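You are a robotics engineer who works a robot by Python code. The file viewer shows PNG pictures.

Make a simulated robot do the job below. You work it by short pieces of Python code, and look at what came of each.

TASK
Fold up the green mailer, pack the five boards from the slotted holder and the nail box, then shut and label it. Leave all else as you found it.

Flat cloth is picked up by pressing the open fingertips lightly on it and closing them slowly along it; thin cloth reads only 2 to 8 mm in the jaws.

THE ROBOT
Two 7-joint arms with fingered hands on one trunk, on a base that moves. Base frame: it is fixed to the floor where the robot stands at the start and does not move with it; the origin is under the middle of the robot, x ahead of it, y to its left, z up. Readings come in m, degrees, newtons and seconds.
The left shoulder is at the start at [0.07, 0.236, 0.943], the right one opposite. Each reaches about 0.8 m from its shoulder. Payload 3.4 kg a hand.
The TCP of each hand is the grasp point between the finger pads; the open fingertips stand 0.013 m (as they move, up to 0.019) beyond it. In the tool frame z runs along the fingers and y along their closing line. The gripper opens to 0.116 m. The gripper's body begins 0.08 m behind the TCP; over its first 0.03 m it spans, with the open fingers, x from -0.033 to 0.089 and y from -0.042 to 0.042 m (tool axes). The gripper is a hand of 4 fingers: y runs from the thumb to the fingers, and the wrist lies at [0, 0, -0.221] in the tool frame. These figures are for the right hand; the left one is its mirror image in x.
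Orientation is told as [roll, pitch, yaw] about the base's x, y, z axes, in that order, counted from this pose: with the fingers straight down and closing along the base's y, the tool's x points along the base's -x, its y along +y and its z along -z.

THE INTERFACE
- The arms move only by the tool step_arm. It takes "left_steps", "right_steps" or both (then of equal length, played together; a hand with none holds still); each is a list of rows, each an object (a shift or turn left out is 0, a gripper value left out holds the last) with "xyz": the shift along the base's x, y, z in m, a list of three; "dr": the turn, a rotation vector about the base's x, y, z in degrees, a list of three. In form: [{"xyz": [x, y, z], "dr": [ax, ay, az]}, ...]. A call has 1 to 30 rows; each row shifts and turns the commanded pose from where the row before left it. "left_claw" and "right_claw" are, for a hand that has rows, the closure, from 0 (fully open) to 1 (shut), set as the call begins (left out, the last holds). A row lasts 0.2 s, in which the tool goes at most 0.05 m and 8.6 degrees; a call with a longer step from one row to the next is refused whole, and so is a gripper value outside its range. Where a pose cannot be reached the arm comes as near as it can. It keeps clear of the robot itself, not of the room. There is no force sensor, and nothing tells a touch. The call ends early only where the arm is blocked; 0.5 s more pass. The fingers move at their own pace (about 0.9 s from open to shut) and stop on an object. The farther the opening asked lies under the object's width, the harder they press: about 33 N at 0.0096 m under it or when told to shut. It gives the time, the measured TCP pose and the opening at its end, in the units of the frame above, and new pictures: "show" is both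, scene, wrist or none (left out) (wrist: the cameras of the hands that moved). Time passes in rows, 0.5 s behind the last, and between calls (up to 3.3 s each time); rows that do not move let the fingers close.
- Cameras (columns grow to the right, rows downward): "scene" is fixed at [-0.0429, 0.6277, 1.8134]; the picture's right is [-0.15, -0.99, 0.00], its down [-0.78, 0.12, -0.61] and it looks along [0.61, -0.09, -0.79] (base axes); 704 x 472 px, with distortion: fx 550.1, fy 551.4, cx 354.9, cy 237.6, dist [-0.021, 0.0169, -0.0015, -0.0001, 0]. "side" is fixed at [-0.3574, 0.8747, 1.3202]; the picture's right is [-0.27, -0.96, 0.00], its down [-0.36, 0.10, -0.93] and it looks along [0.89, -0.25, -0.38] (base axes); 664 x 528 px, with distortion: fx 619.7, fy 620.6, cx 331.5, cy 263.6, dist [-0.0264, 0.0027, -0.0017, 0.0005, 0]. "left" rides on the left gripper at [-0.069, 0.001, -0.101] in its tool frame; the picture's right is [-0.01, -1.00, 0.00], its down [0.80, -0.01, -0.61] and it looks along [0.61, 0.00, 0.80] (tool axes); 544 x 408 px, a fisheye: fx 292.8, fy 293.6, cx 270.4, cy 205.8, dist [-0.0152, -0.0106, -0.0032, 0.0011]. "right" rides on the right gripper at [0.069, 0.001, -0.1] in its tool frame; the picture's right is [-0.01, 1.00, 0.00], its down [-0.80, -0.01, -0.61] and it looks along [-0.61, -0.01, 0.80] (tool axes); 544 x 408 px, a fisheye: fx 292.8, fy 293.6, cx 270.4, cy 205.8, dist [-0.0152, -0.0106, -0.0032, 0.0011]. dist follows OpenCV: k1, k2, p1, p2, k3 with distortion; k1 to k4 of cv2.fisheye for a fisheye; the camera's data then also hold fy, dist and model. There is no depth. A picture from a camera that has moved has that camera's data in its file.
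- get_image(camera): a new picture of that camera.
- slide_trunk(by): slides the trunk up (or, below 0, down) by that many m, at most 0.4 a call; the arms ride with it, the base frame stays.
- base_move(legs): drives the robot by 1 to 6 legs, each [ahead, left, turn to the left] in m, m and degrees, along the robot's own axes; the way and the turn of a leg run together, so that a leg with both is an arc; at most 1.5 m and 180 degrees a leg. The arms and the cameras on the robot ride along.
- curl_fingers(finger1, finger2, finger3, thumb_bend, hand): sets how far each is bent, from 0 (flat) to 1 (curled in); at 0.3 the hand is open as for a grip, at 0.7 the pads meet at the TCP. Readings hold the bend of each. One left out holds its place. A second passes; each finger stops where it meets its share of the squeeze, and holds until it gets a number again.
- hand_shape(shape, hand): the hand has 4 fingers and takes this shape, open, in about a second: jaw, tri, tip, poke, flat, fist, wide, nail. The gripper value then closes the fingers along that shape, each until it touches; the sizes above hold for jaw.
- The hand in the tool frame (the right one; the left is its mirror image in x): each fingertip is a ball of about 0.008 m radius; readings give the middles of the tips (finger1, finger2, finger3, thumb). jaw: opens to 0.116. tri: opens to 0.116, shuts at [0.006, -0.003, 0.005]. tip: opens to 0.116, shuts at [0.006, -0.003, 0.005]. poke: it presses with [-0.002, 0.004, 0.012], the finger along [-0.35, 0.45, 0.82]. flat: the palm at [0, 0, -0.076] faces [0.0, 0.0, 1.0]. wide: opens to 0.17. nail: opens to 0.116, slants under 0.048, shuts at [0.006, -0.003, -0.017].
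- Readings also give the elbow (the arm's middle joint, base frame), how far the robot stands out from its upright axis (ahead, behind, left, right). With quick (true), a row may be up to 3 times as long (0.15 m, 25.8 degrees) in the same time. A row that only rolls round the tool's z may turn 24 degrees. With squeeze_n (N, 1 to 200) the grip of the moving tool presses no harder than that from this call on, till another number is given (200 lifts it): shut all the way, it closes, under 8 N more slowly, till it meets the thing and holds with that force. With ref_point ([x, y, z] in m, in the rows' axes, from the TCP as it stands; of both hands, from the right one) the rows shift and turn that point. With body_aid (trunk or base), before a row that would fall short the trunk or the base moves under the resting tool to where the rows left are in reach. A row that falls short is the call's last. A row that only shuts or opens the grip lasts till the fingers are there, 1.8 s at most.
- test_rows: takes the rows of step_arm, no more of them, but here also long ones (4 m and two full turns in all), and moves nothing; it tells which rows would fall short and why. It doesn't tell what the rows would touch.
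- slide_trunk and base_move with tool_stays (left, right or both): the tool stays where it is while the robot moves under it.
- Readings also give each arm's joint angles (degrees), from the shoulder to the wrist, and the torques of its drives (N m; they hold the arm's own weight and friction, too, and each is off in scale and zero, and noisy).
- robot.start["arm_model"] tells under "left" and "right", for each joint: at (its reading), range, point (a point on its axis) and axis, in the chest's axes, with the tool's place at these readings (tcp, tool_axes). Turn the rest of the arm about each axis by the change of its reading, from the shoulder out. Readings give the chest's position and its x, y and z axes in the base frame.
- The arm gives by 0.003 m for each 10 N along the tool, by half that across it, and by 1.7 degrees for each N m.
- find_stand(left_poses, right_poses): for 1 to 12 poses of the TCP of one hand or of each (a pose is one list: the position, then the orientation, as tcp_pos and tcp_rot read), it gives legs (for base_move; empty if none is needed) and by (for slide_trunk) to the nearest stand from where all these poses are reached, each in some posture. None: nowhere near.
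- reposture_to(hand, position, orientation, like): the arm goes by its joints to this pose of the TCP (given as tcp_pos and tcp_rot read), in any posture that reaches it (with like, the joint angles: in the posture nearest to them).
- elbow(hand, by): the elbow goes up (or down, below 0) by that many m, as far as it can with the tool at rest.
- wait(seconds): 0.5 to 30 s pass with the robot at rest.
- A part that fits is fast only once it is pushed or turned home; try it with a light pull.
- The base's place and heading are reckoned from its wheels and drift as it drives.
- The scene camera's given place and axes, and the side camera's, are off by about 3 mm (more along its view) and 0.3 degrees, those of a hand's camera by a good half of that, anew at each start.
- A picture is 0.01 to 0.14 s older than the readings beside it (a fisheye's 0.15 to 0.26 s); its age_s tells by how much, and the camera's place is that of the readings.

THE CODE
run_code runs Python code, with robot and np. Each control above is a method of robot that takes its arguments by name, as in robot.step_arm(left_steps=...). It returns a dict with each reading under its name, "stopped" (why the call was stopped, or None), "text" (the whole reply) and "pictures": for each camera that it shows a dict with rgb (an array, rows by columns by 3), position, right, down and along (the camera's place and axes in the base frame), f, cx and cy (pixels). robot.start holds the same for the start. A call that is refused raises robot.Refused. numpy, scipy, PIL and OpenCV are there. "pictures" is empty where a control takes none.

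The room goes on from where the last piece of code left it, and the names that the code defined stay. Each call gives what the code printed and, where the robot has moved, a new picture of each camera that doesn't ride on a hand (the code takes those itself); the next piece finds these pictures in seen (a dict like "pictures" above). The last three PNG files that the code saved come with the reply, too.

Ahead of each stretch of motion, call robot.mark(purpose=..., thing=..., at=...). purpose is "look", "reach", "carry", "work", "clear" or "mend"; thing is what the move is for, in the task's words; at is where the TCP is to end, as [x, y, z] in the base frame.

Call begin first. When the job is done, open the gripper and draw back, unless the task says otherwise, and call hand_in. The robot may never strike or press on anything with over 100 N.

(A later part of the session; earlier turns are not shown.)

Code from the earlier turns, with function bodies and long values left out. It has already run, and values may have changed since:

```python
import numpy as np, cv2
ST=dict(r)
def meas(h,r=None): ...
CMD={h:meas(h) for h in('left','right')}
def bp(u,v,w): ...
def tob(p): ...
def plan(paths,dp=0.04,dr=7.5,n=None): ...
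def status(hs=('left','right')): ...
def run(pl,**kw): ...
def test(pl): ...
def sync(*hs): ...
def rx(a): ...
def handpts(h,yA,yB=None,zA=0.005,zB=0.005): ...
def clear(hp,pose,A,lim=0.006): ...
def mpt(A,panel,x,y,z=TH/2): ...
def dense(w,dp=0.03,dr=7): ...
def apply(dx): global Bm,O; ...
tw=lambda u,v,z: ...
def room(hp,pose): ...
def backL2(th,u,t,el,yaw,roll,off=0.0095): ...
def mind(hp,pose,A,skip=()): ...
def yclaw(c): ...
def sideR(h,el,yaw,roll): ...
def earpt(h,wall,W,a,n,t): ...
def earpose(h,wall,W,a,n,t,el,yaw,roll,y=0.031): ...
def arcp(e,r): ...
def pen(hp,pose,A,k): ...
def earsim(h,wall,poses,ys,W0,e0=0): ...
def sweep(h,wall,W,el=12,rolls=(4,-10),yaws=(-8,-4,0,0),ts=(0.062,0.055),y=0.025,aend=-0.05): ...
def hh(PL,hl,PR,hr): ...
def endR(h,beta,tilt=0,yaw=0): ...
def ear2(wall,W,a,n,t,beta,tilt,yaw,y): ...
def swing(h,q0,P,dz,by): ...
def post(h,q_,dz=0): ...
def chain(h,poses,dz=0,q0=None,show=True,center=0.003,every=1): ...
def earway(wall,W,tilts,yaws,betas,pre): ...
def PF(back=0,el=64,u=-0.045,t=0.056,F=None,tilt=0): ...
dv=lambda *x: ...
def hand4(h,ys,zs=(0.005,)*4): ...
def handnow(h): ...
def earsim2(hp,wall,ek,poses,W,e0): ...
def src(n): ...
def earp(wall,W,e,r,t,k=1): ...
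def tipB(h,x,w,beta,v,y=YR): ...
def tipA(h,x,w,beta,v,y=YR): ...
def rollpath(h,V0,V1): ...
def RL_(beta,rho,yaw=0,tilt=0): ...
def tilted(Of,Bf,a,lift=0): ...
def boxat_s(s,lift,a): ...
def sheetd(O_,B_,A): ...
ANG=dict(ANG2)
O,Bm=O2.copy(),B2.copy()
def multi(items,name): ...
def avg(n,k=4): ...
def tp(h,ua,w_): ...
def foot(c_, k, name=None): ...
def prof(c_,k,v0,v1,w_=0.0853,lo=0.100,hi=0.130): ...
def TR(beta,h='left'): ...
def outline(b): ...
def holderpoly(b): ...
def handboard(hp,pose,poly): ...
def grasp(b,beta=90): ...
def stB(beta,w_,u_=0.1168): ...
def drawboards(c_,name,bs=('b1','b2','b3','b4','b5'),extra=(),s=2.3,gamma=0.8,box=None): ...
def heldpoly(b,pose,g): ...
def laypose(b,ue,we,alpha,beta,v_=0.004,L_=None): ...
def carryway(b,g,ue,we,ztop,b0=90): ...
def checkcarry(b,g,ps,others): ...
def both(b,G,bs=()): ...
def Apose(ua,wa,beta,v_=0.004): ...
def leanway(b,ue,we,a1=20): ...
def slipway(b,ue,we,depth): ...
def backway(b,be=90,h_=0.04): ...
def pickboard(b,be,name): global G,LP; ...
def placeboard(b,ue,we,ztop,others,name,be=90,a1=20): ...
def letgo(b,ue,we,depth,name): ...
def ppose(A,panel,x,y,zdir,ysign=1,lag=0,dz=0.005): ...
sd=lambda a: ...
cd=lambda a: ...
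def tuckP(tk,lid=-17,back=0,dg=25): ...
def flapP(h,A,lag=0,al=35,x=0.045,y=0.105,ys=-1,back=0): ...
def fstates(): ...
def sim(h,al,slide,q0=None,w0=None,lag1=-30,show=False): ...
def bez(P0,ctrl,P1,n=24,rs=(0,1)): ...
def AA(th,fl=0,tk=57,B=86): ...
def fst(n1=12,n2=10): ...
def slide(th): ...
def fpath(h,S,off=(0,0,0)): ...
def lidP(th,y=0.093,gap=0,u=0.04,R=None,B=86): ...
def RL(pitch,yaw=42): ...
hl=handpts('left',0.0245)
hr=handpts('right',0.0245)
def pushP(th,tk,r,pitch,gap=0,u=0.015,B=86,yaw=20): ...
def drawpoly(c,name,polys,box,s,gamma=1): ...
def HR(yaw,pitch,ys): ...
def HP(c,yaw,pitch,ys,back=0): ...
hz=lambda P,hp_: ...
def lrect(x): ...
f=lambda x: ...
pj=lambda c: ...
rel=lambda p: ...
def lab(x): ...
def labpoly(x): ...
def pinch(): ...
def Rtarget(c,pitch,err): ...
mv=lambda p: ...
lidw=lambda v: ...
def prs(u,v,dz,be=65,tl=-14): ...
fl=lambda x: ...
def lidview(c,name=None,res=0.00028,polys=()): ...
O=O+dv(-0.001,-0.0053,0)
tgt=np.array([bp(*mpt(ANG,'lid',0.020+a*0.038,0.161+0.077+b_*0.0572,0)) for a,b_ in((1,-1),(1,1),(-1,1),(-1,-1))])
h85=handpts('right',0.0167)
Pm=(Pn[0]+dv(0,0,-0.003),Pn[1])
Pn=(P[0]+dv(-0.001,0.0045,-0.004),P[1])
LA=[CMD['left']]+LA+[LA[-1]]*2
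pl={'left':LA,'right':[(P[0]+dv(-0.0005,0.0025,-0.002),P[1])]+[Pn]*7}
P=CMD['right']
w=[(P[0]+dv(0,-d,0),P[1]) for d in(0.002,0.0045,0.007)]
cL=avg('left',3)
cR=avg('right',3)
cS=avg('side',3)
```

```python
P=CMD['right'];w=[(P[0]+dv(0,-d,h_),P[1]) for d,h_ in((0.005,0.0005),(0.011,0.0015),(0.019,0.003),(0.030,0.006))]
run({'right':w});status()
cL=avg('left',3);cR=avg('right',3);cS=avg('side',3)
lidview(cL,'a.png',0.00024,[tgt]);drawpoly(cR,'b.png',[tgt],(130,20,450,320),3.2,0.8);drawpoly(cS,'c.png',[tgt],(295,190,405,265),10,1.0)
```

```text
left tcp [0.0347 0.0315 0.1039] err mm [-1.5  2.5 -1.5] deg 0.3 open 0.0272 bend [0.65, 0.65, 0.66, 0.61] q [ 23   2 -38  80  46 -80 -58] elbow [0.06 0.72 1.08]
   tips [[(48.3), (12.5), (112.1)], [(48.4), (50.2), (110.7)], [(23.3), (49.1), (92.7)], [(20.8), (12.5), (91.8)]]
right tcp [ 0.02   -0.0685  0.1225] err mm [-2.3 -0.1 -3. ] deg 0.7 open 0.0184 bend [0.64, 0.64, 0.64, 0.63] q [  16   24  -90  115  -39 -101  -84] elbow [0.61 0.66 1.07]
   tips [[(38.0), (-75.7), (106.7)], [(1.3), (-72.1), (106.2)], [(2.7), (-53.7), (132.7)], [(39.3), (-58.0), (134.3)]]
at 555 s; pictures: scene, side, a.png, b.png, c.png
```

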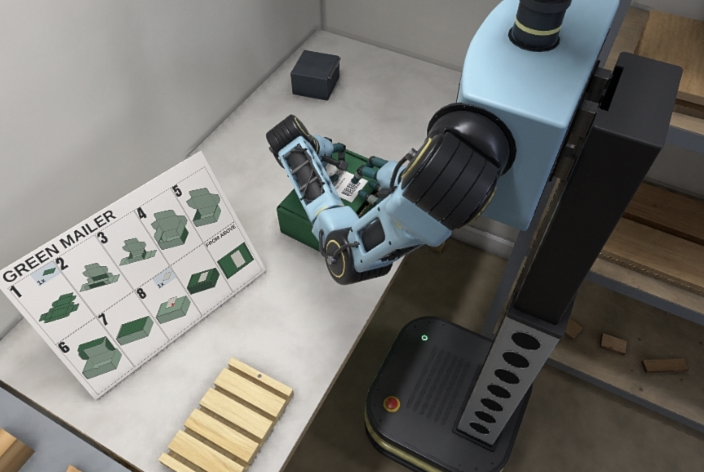

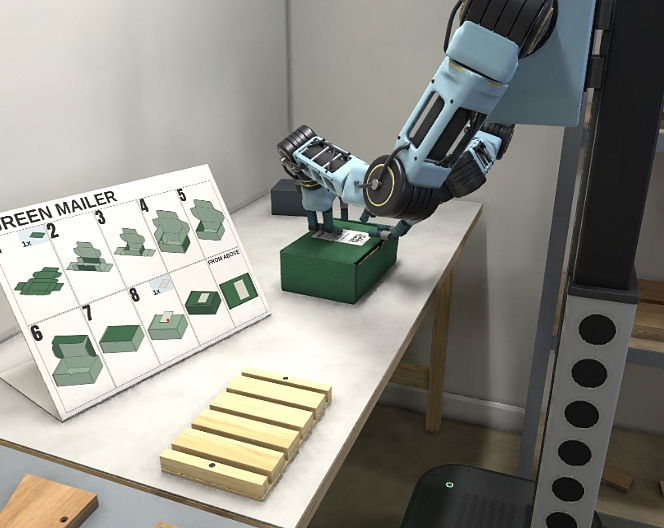

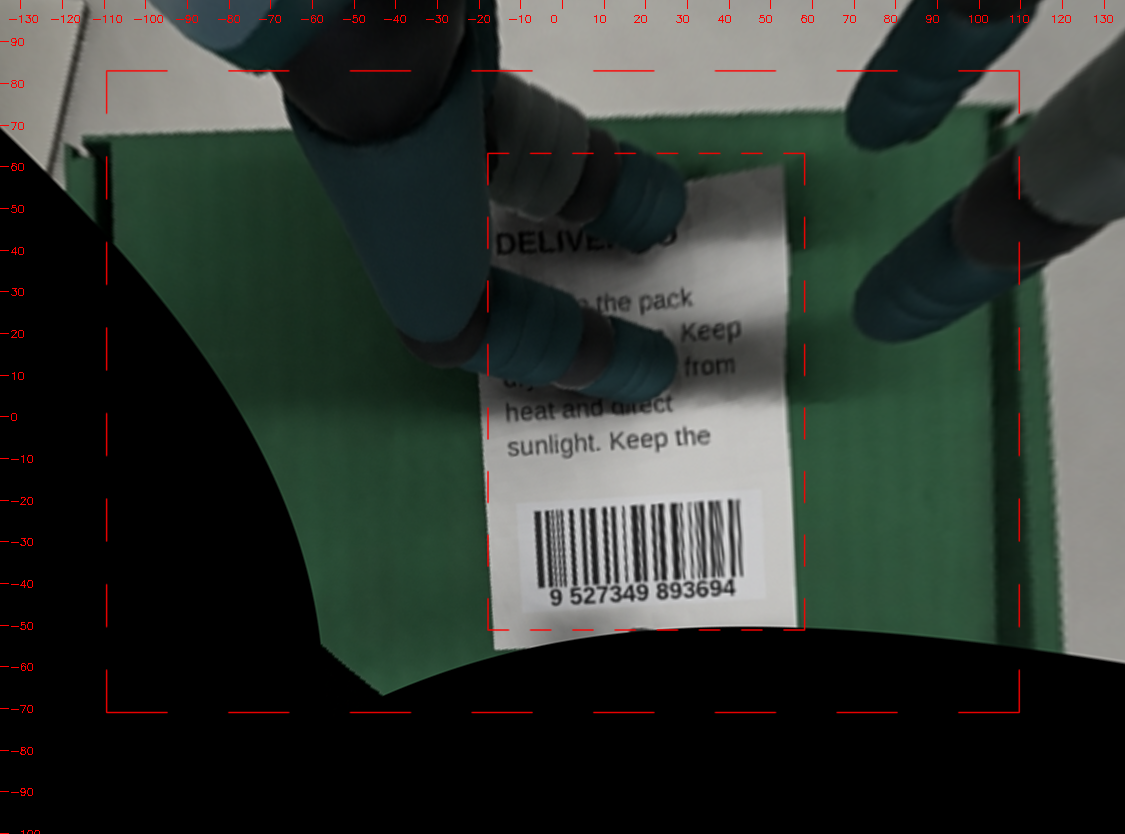

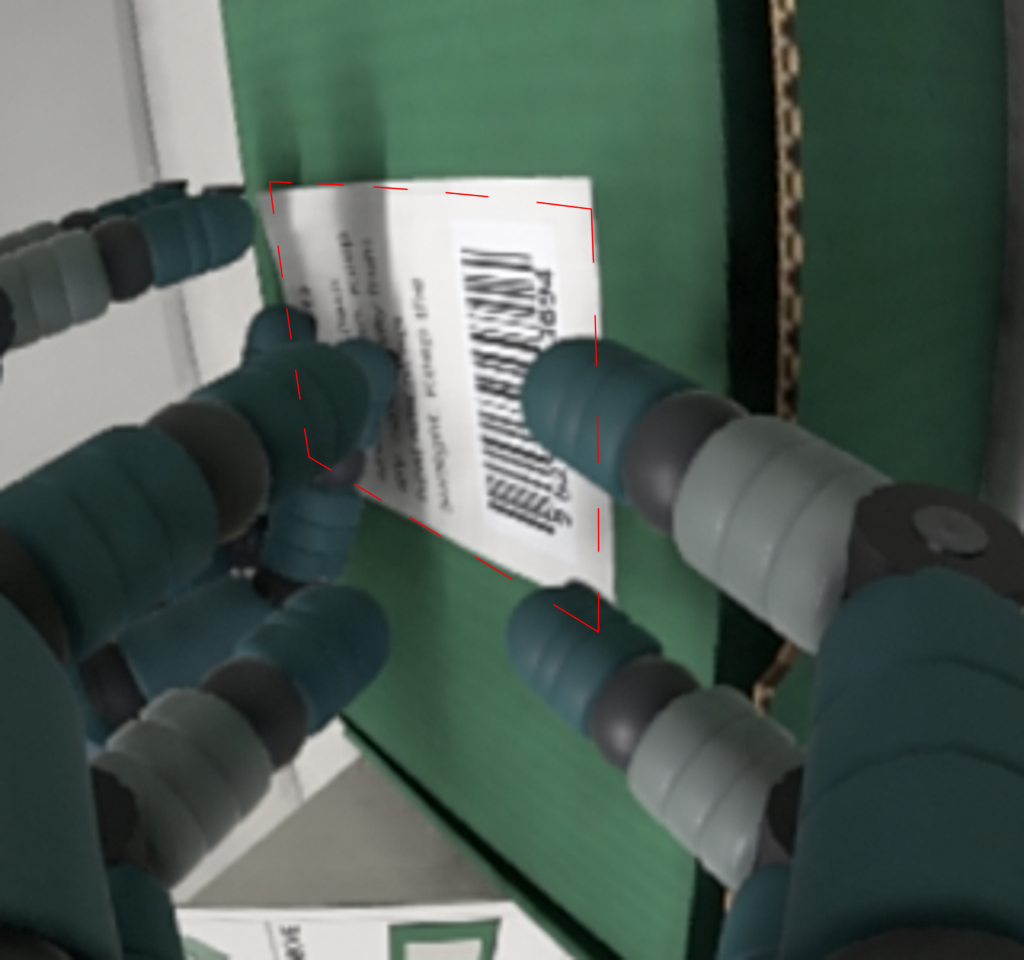

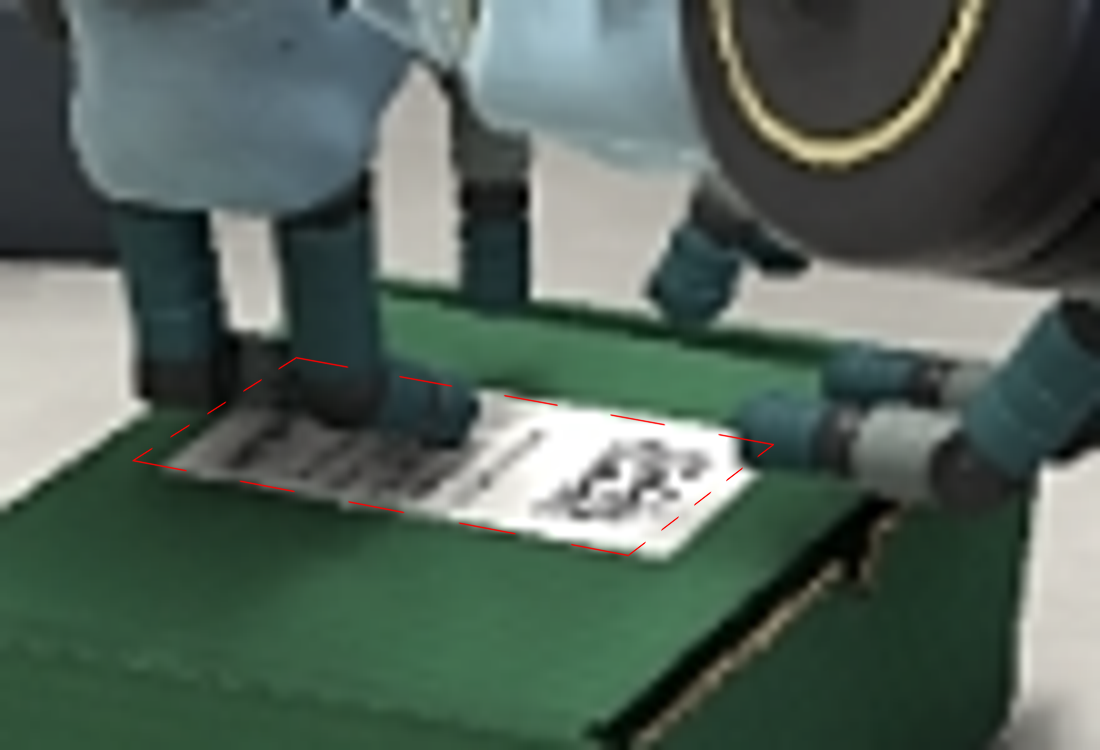

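```python
apply([0.0,-11.0,2.1])
tgt=np.array([bp(*mpt(ANG,'lid',0.020+a*0.038,0.161+0.077+b_*0.0572,0)) for a,b_ in((1,-1),(1,1),(-1,1),(-1,-1))])
P=CMD['right'];RF=HP(bp(0.215,-0.04,0.15),-5,28,-1)
wR=bez(P,[P[0]+dv(0.03,-0.035,0.018),RF[0]+dv(-0.06,-0.03,0)],RF)
RV=endR('left',90);sync('left');Q=CMD['left']
def four(v,dz,u=0.0195): return (bp(u,v,lidw(v)+0.013+dz),Bm@rx(1.3)@Bm.T@RV)
wL=bez(Q,[Q[0]+dv(0,0,0.03)],four(0.040,0.02),rs=(0.25,1))
pl=plan({'left':wL,'right':wR},dp=0.035,dr=7)
print([hh(a,hl,b_,hr).split()[-1] for a,b_ in zip(pl['left'],pl['right'])],[round(mind(hr,P_,ANG)[0]*1000) for P_ in pl['right']],[round(mind(hl,P_,ANG)[0]*1000) for P_ in pl['left']])
qL=chain('left',pl['left']+[four(0.04,-0.004),four(-0.02,-0.004)],every=2);chain('right',pl['right'],every=2);test(pl)
```

```text
box at [0.3298 0.9096 0.8005] -2.9
['45', '63', '68', '79', '98', '121'] [20, 26, 30, 34, 51, 75] [8, 14, 17, 20, 21, 20]
   [0.033 0.041 0.122] [ 28   1 -44  82  40 -86 -49] 0.0 elbow [0.07 0.74 1.09] wrist [0.27 0.96 1.12] 
   [0.027 0.041 0.123] [ 33  -2 -50  80  33 -93 -41] 0.0 elbow [0.09 0.75 1.1 ] wrist [0.31 0.95 1.14] 
   [0.02  0.04  0.117] [ 37  -6 -57  74  27 -98 -37] 0.0 elbow [0.11 0.76 1.12] wrist [0.35 0.94 1.14] 
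   [ 0.02  -0.02   0.092] [ 29  -1 -62  85  24 -99 -30] 0.0 elbow [0.08 0.73 1.09] wrist [0.35 0.88 1.11] 
   [ 0.082 -0.077  0.142] [ 15  40 -94 128 -45 -99 -82] 0.0 elbow [0.68 0.65 1.1 ] wrist [0.38 0.64 1.06] shelf 55
   [ 0.15  -0.068  0.15 ] [ 16  58 -95 135 -47 -90 -75] 0.0 elbow [0.74 0.64 1.16] wrist [0.45 0.64 1.06] shelf 45
   [ 0.215 -0.044  0.152] [ 18  73 -94 136 -49 -77 -66] 0.0 elbow [0.78 0.63 1.22] wrist [0.53 0.66 1.06] shelf 39
every row is in reach
left fingertips at the last pose, as now bent (base frame): [[0.858, 0.507, 0.916], [0.883, 0.536, 0.917], [0.86, 0.556, 0.917], [0.832, 0.531, 0.915]]
right fingertips at the last pose, as now bent (base frame): [[0.962, 0.328, 0.933], [0.933, 0.354, 0.934], [0.944, 0.365, 0.962], [0.971, 0.34, 0.963]]
at 555 s; pictures: scene, side
```

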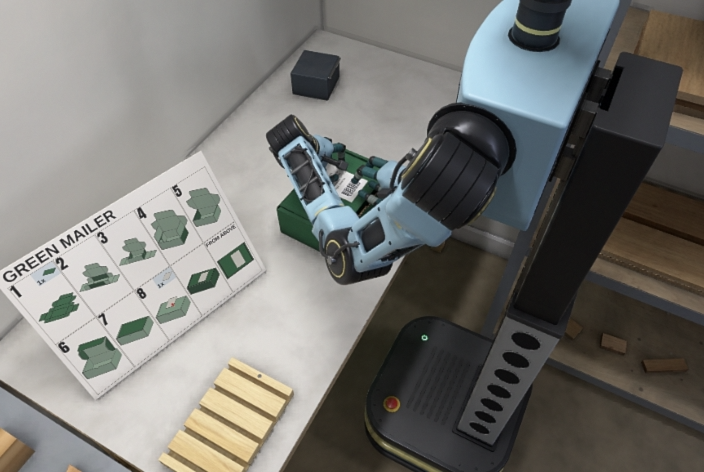

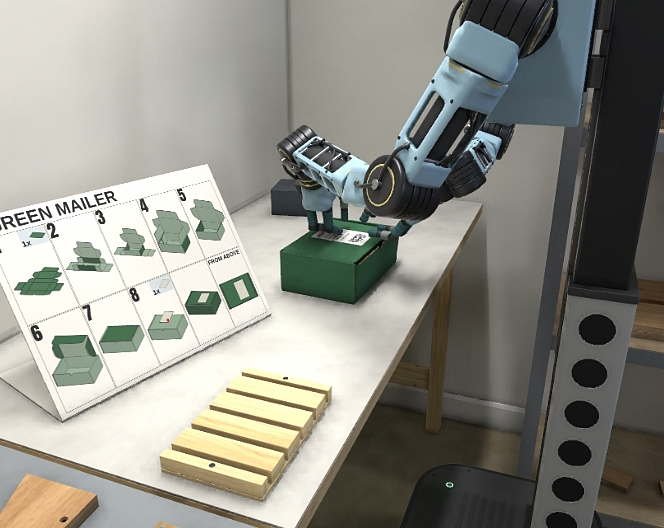

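```python
robot.mark(purpose='reach',thing='label on the lid, to smooth it',at=[float(x) for x in four(0.04,0)[0]])
run({h:pl[h][:1] for h in pl});run({h:pl[h][1:] for h in pl},left_claw=0.66,right_claw=0.4,squeeze_n=200);status()
cL=avg('left',4);cR=avg('right',3);cS=avg('side',4)
lidview(cL,'a.png',0.00024,[tgt]);drawpoly(cR,'b.png',[],(0,0,544,408),2.0,0.8);drawpoly(cS,'c.png',[],(295,200,405,275),10,1.0)
```

```text
left tcp [0.0223 0.0387 0.119 ] err mm [ 2.8 -1.3  1.8] deg 0.2 open 0.0397 bend [0.56, 0.56, 0.56, 0.56] q [  36   -6  -55   75   25 -100  -37] elbow [0.11 0.76 1.11]
   tips [[(51.0), (19.4), (113.0)], [(50.8), (57.4), (114.3)], [(-5.8), (57.7), (115.3)], [(-5.9), (20.0), (113.7)]]
right tcp [ 0.2153 -0.0445  0.1505] err mm [ 0.4 -0.1 -1.8] deg 0.7 open 0.0682 bend [0.46, 0.46, 0.46, 0.47] q [ 19  73 -95 136 -48 -78 -66] elbow [0.78 0.63 1.22]
   tips [[(233.7), (-61.0), (111.0)], [(195.1), (-59.4), (111.1)], [(197.7), (-19.0), (185.5)], [(234.5), (-21.6), (186.1)]]
at 558 s; pictures: scene, side, a.png, b.png, c.png
```

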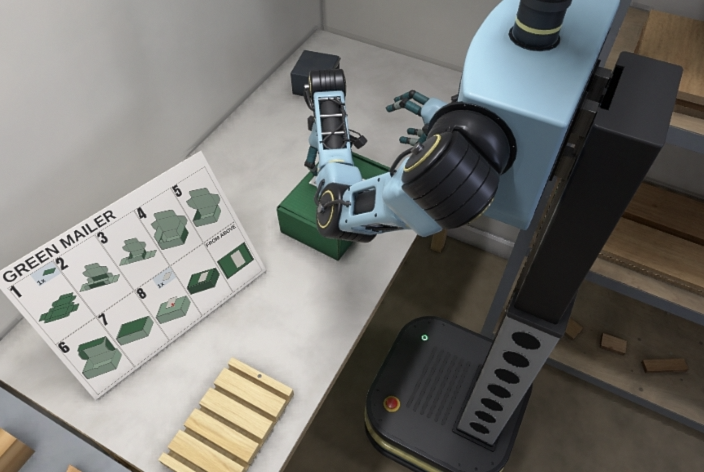

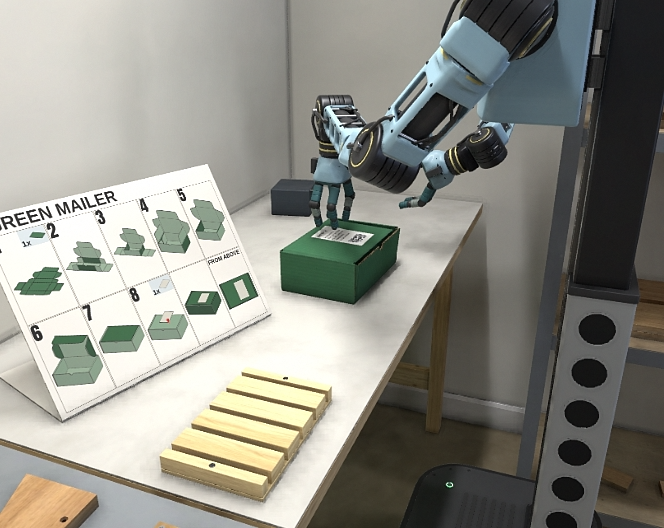

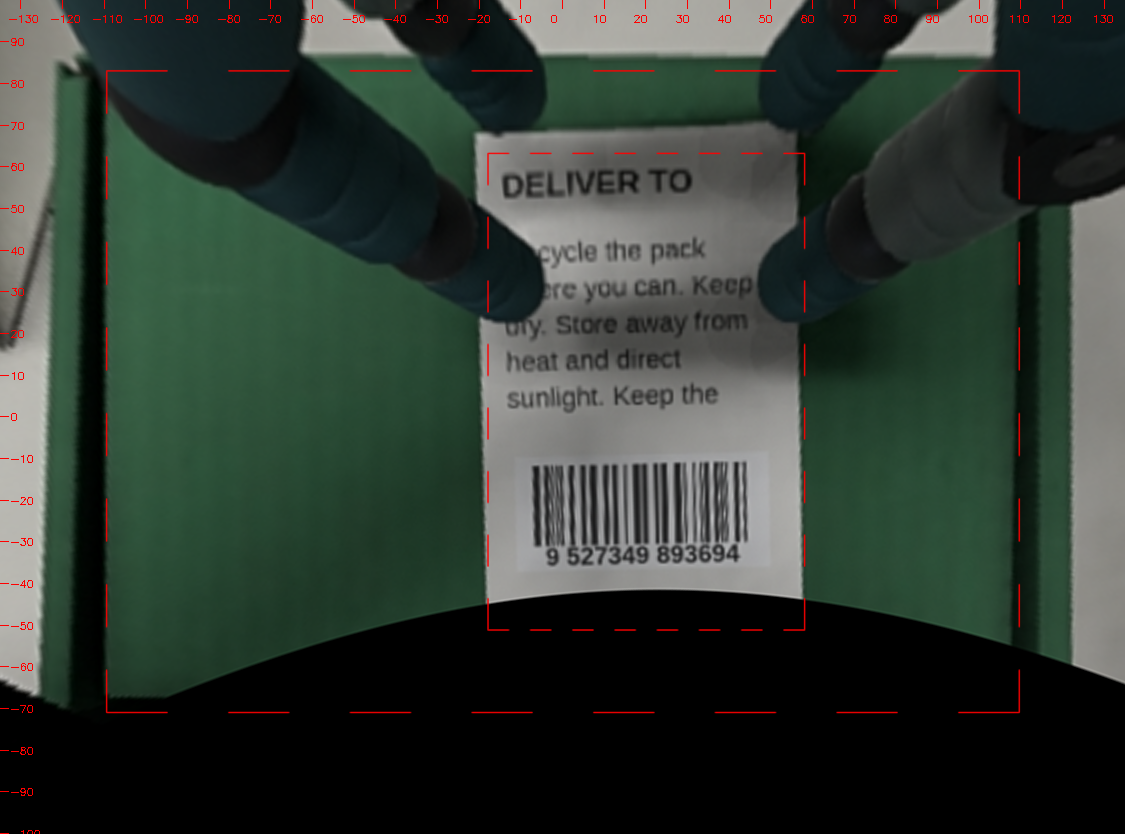

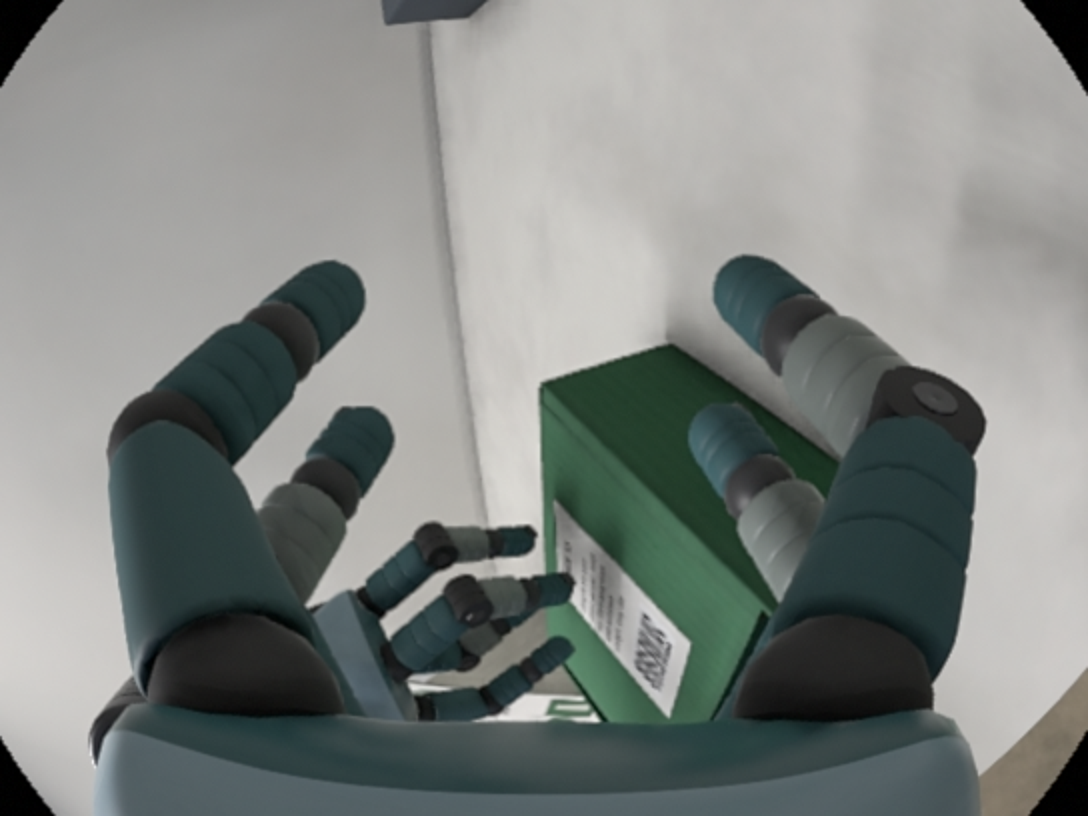

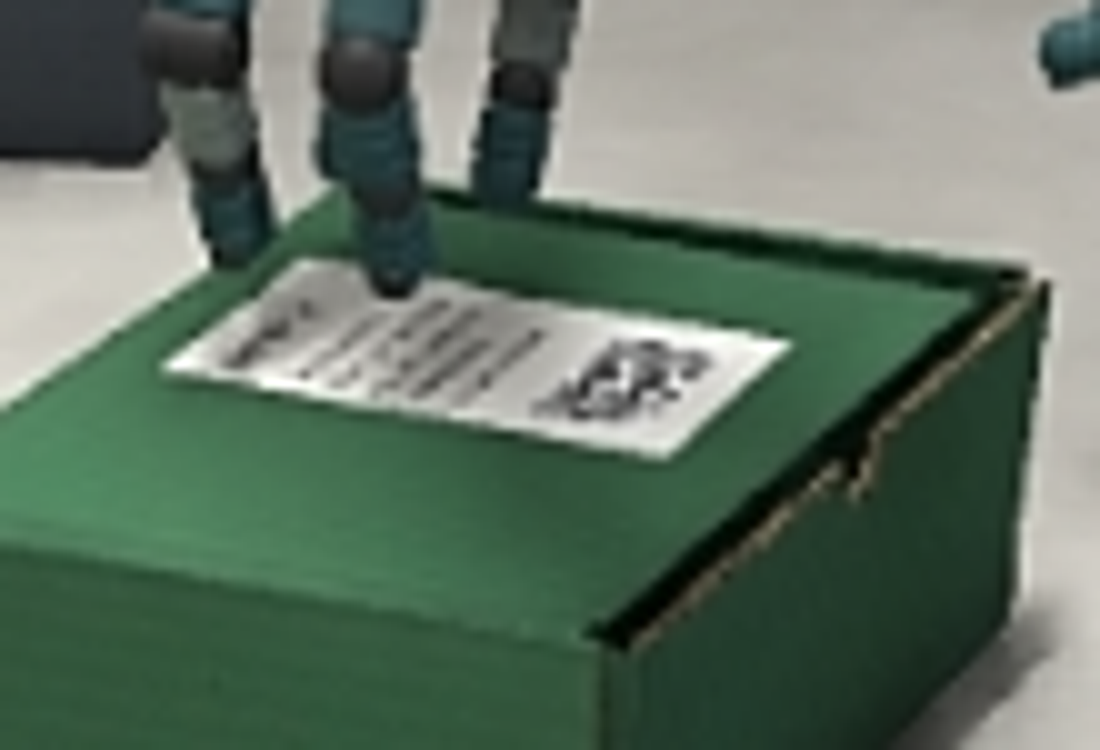

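```python
O=O+dv(0,0.003,0)
tgt=np.array([bp(*mpt(ANG,'lid',0.020+a*0.038,0.161+0.077+b_*0.0572,0)) for a,b_ in((1,-1),(1,1),(-1,1),(-1,-1))])
U=0.0185
w=[four(0.0385,d,U) for d in(0.010,0.002,-0.003,-0.0055,-0.0055,-0.0055)]
robot.mark(purpose='work',thing='smooth the label onto the lid',at=[float(x) for x in four(-0.019,-0.0055,U)[0]])
run({'left':w});status(('left',))
e=tob(meas('left')[0])-tob(CMD['left'][0])
cS=avg('side',2);drawpoly(cS,'c.png',[tgt],(295,200,405,275),10,1.0)
if 0.001<e[2]<0.009:
    w=[four(v_,-0.0055,U) for v_ in np.linspace(0.0385,-0.019,8)[1:]];run({'left':w+[w[-1]]});status(('left',))
cL=avg('left',3);cS=avg('side',3)
lidview(cL,'a.png',0.00024,[tgt]);drawpoly(cS,'b.png',[tgt],(295,200,405,275),10,1.0)
```

```text
left tcp [0.0227 0.0352 0.0976] err mm [ 4.2 -3.3  6. ] deg 0.2 open 0.0404 bend [0.56, 0.56, 0.56, 0.56] q [ 35  -6 -56  72  24 -96 -38] elbow [0.11 0.75 1.11]
   tips [[(51.5), (16.1), (91.6)], [(50.8), (53.8), (93.3)], [(-5.5), (54.2), (94.0)], [(-5.5), (16.6), (92.2)]]
left tcp [ 0.0208 -0.0194  0.0968] err mm [ 2.3 -0.4  6.5] deg 0.5 open 0.0401 bend [0.56, 0.56, 0.57, 0.56] q [  27   -2  -60   86   22 -100  -32] elbow [0.09 0.73 1.09]
   tips [[(49.6), (-38.5), (90.6)], [(48.2), (-0.4), (92.9)], [(-7.6), (0.3), (91.9)], [(-7.3), (-38.0), (91.3)]]
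at 561 s; pictures: scene, side, c.png, a.png, b.png
```

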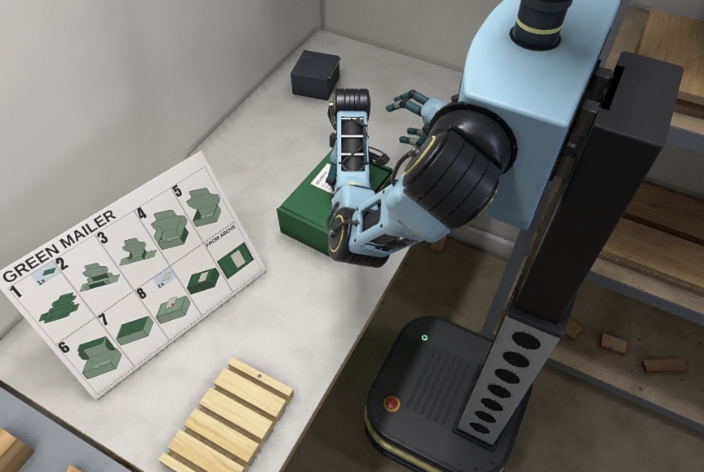

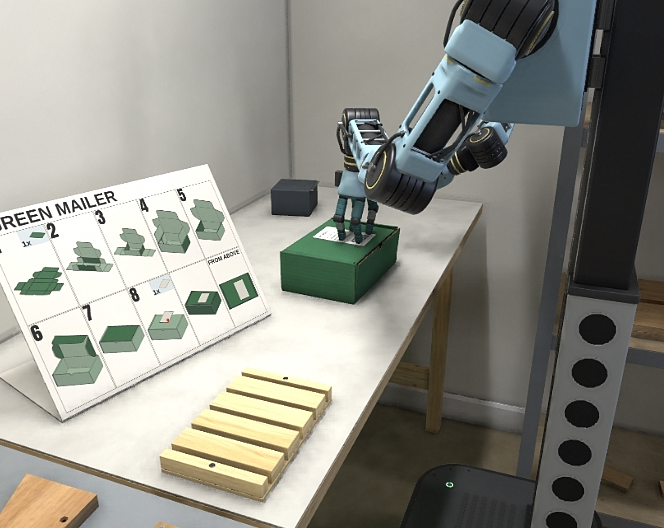

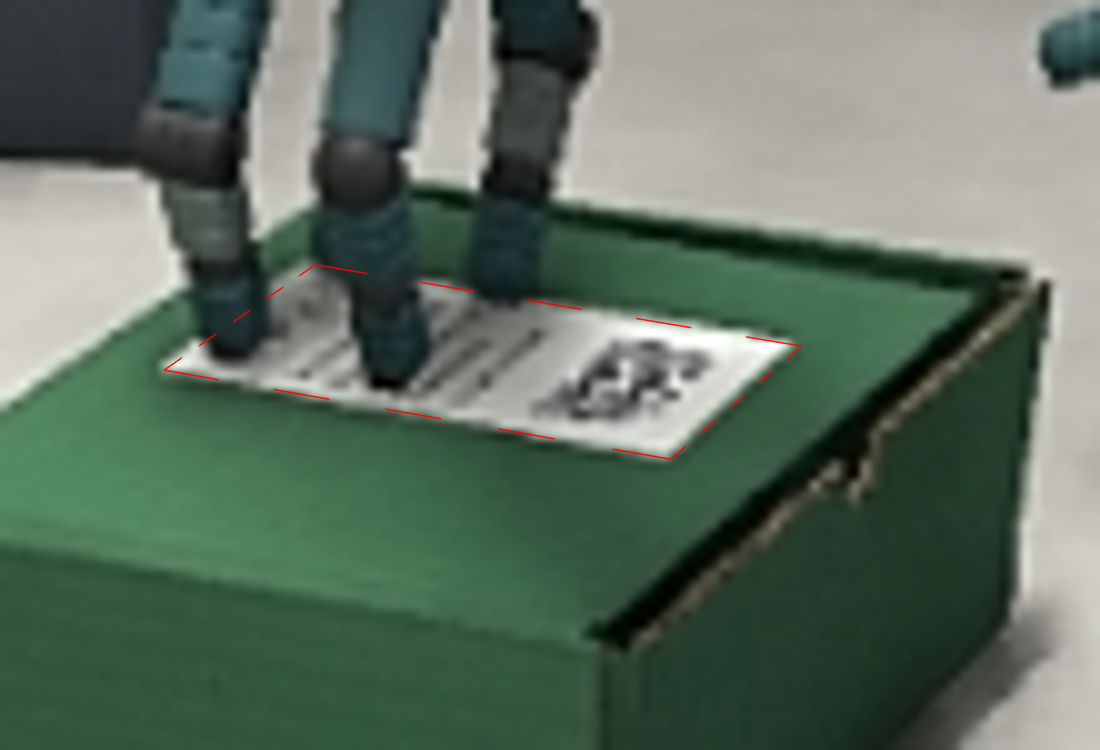

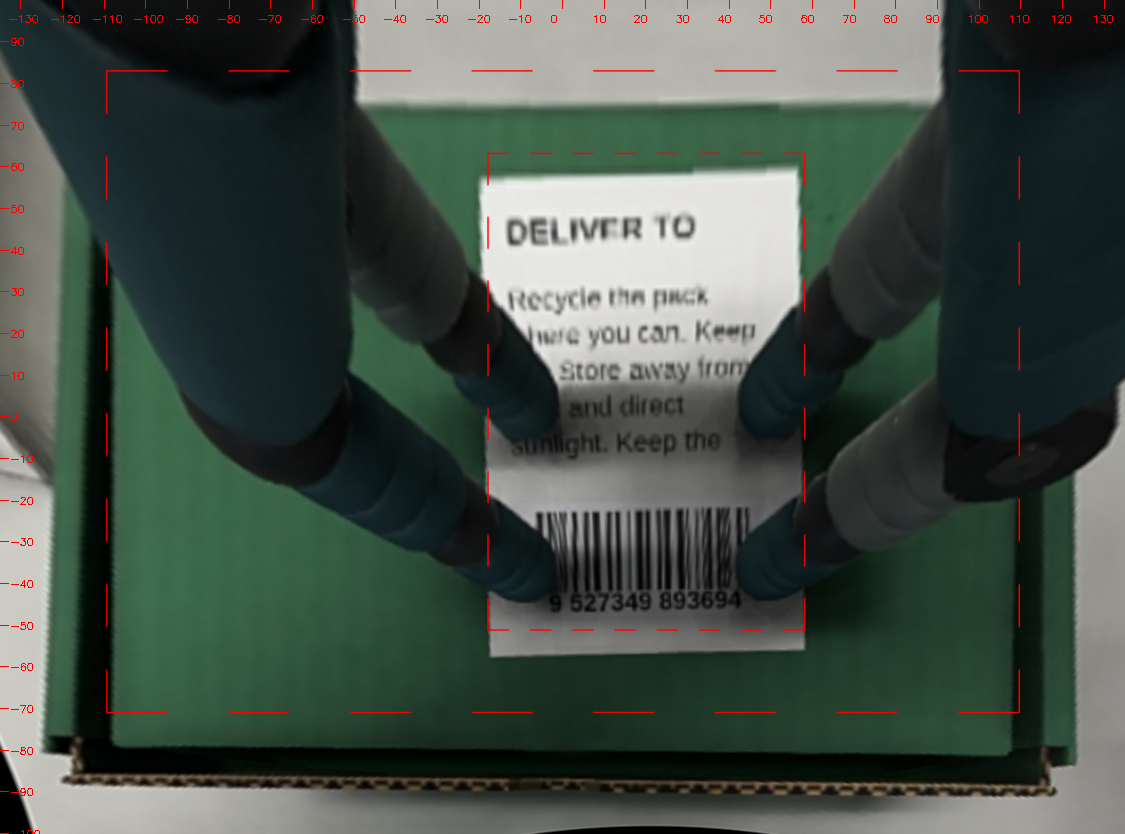

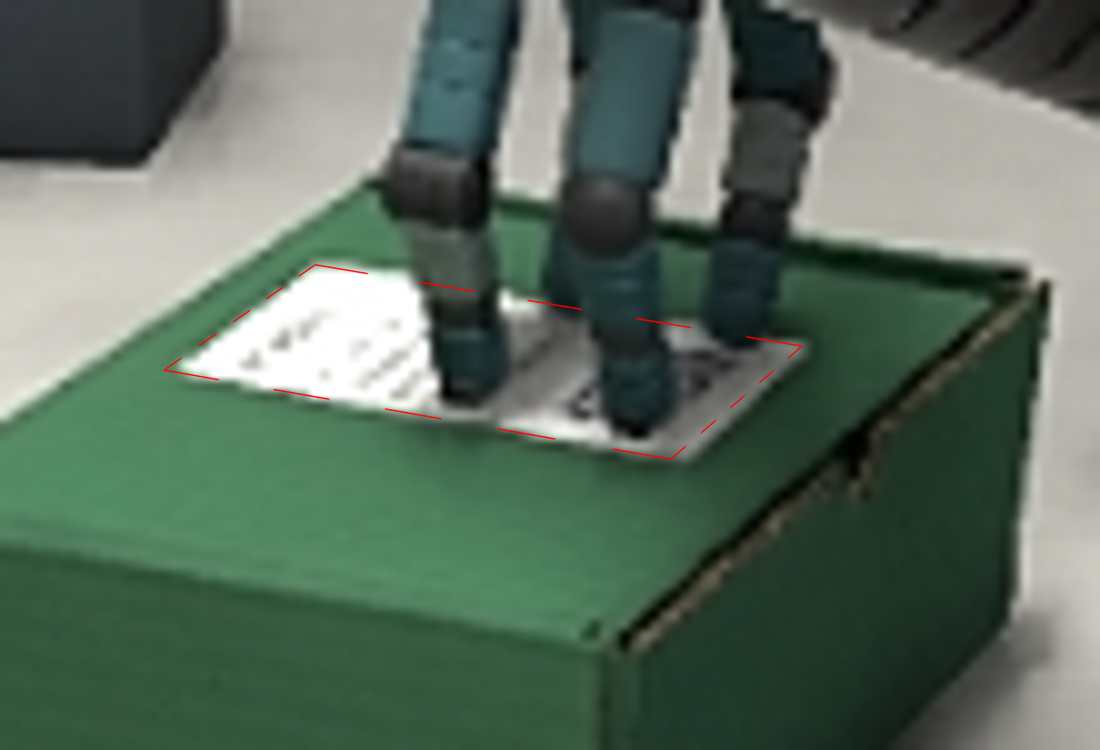

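```python
run({'left':[four(-0.025,-0.0055,U),four(-0.030,-0.0055,U),four(-0.030,-0.0055,U),four(-0.030,0.001,U),four(-0.029,0.006,U)]})
run({'left':[four(-0.029,0.006,U)]},left_claw=0.94,squeeze_n=200);status(('left',))
w=[four(-0.026,d,U) for d in(0.0,-0.0055,-0.0055)]+[four(v_,-0.0055,U) for v_ in np.linspace(-0.026,0.040,9)[1:]];w+=[w[-1]]
robot.mark(purpose='work',thing='smooth the label onto the lid',at=[float(x) for x in w[-1][0]])
run({'left':w});status(('left',))
cL=avg('left',3);cS=avg('side',3)
lidview(cL,'a.png',0.00024,[tgt]);drawpoly(cS,'b.png',[],(270,195,410,310),8,0.9)
```

```text
left tcp [ 0.02   -0.031   0.1029] err mm [ 1.5 -2.   1.3] deg 0.2 open 0.0075 bend [0.69, 0.68, 0.68, 0.67] q [  26   -1  -60   89   22 -102  -31] elbow [0.08 0.73 1.08]
   tips [[(30.1), (-49.5), (98.9)], [(30.4), (-11.7), (99.6)], [(10.3), (-12.0), (99.6)], [(8.8), (-50.2), (97.9)]]
left tcp [0.0211 0.0362 0.0982] err mm [ 2.6 -3.8  6.5] deg 0.2 open 0.0077 bend [0.68, 0.67, 0.67, 0.67] q [ 35  -6 -56  71  24 -96 -38] elbow [0.11 0.76 1.11]
   tips [[(32.3), (17.5), (92.3)], [(33.3), (54.6), (94.6)], [(9.4), (55.2), (94.8)], [(8.8), (18.2), (92.6)]]
at 567 s; pictures: scene, side, a.png, b.png
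```

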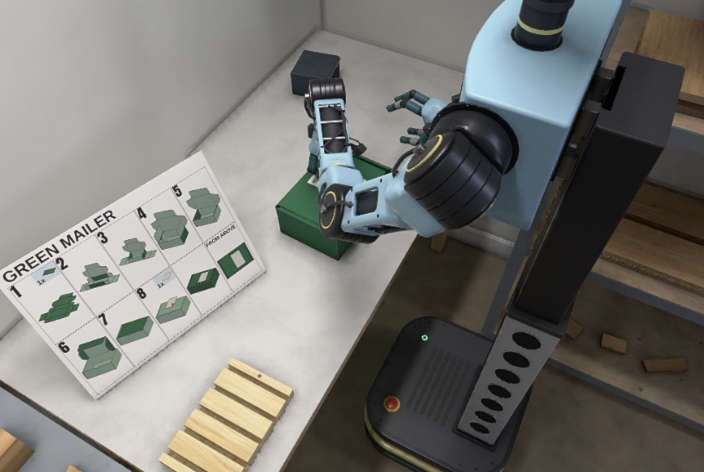

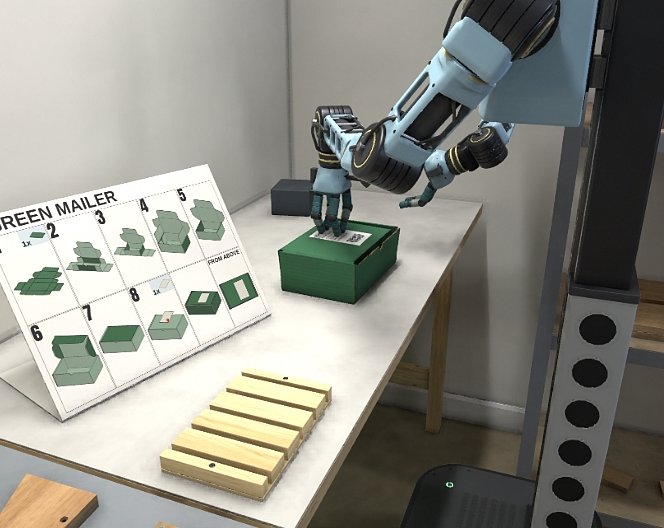

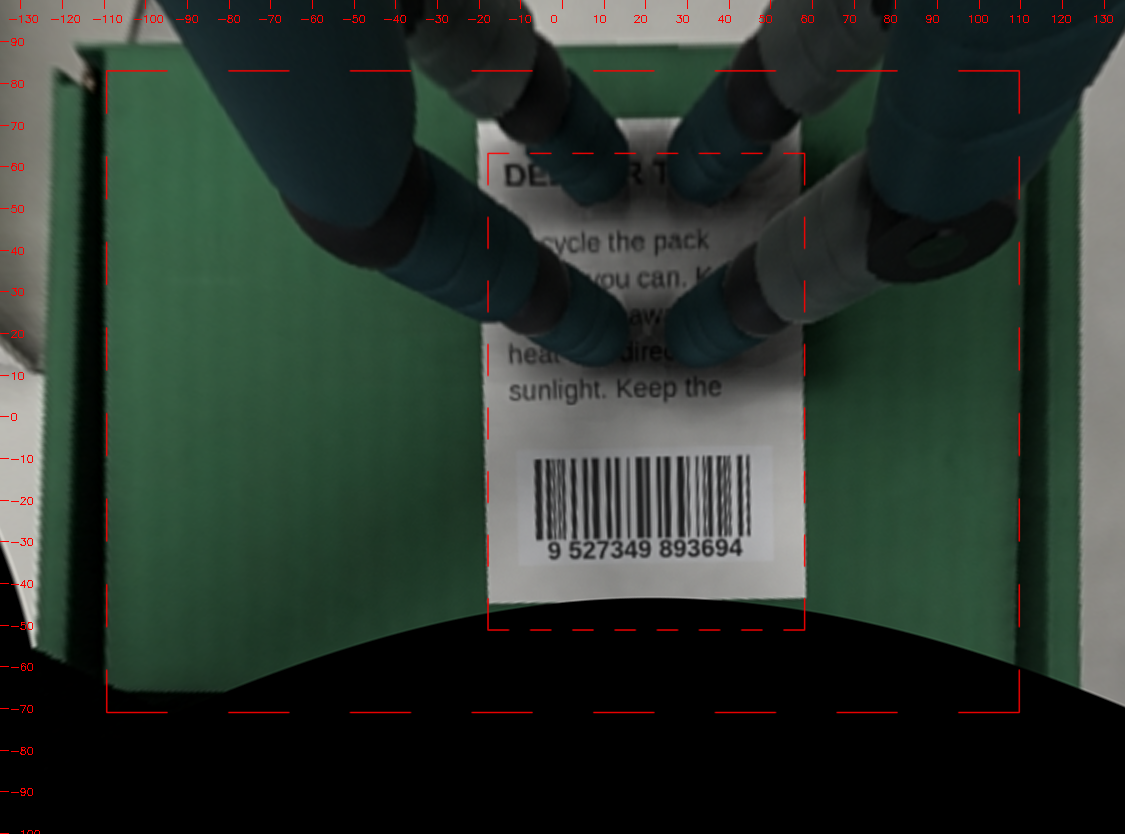

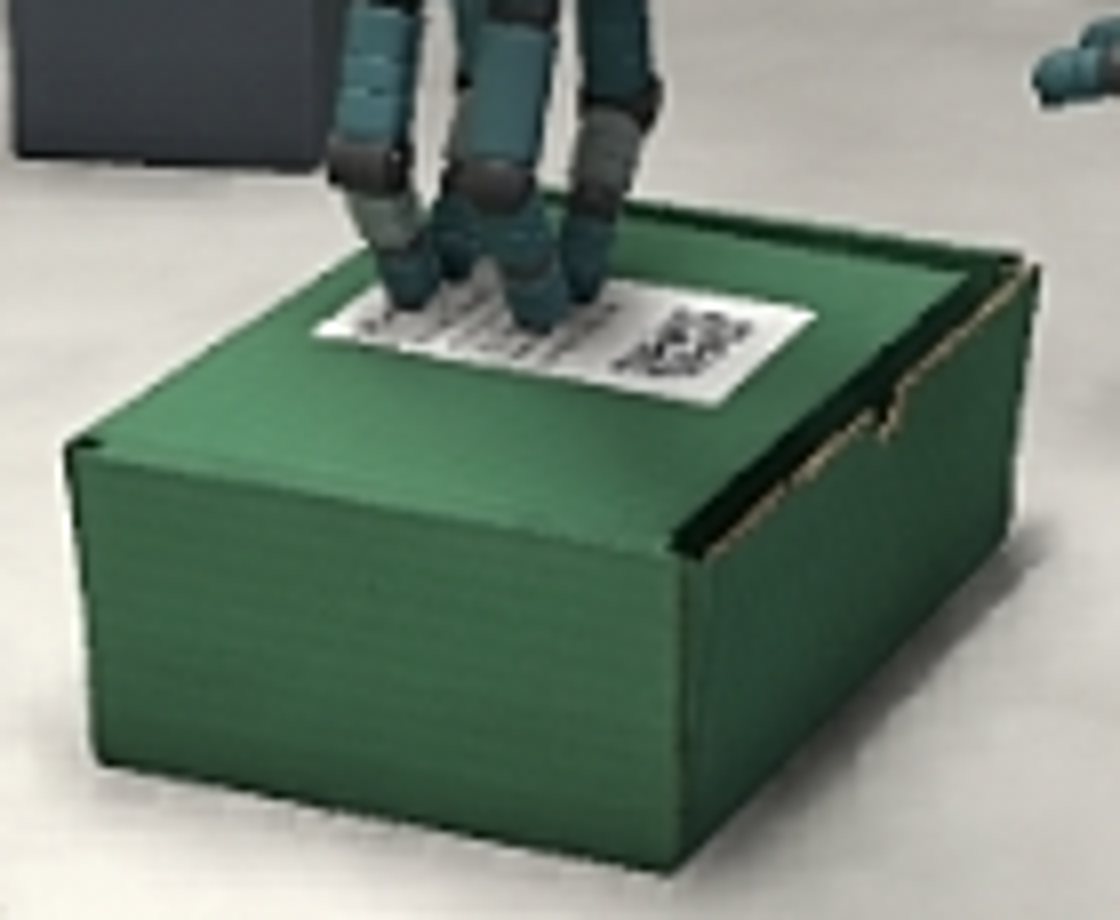

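```python
w=[four(v_,d,U) for v_,d in((0.033,-0.0055),(0.026,-0.005),(0.021,-0.004),(0.020,0.002),(0.020,0.012),(0.019,0.028))]
robot.mark(purpose='work',thing='square the lid of the green mailer',at=[float(x) for x in w[2][0]])
run({'left':w});status(('left',))
cL=avg('left',3);cS=avg('side',3)
lidview(cL,'a.png',0.00024,[tgt]);drawpoly(cS,'b.png',[],(270,195,410,310),8,0.9)
```

```text
left tcp [0.0189 0.0169 0.1266] err mm [ 0.4 -2.1  1.9] deg 0.2 open 0.0071 bend [0.68, 0.67, 0.67, 0.67] q [  33   -4  -56   81   25 -102  -35] elbow [0.1  0.75 1.1 ]
   tips [[(30.1), (-1.8), (120.7)], [(31.2), (35.3), (122.9)], [(6.9), (36.1), (122.1)], [(7.6), (-1.9), (122.1)]]
at 569 s; pictures: scene, side, a.png, b.png
```

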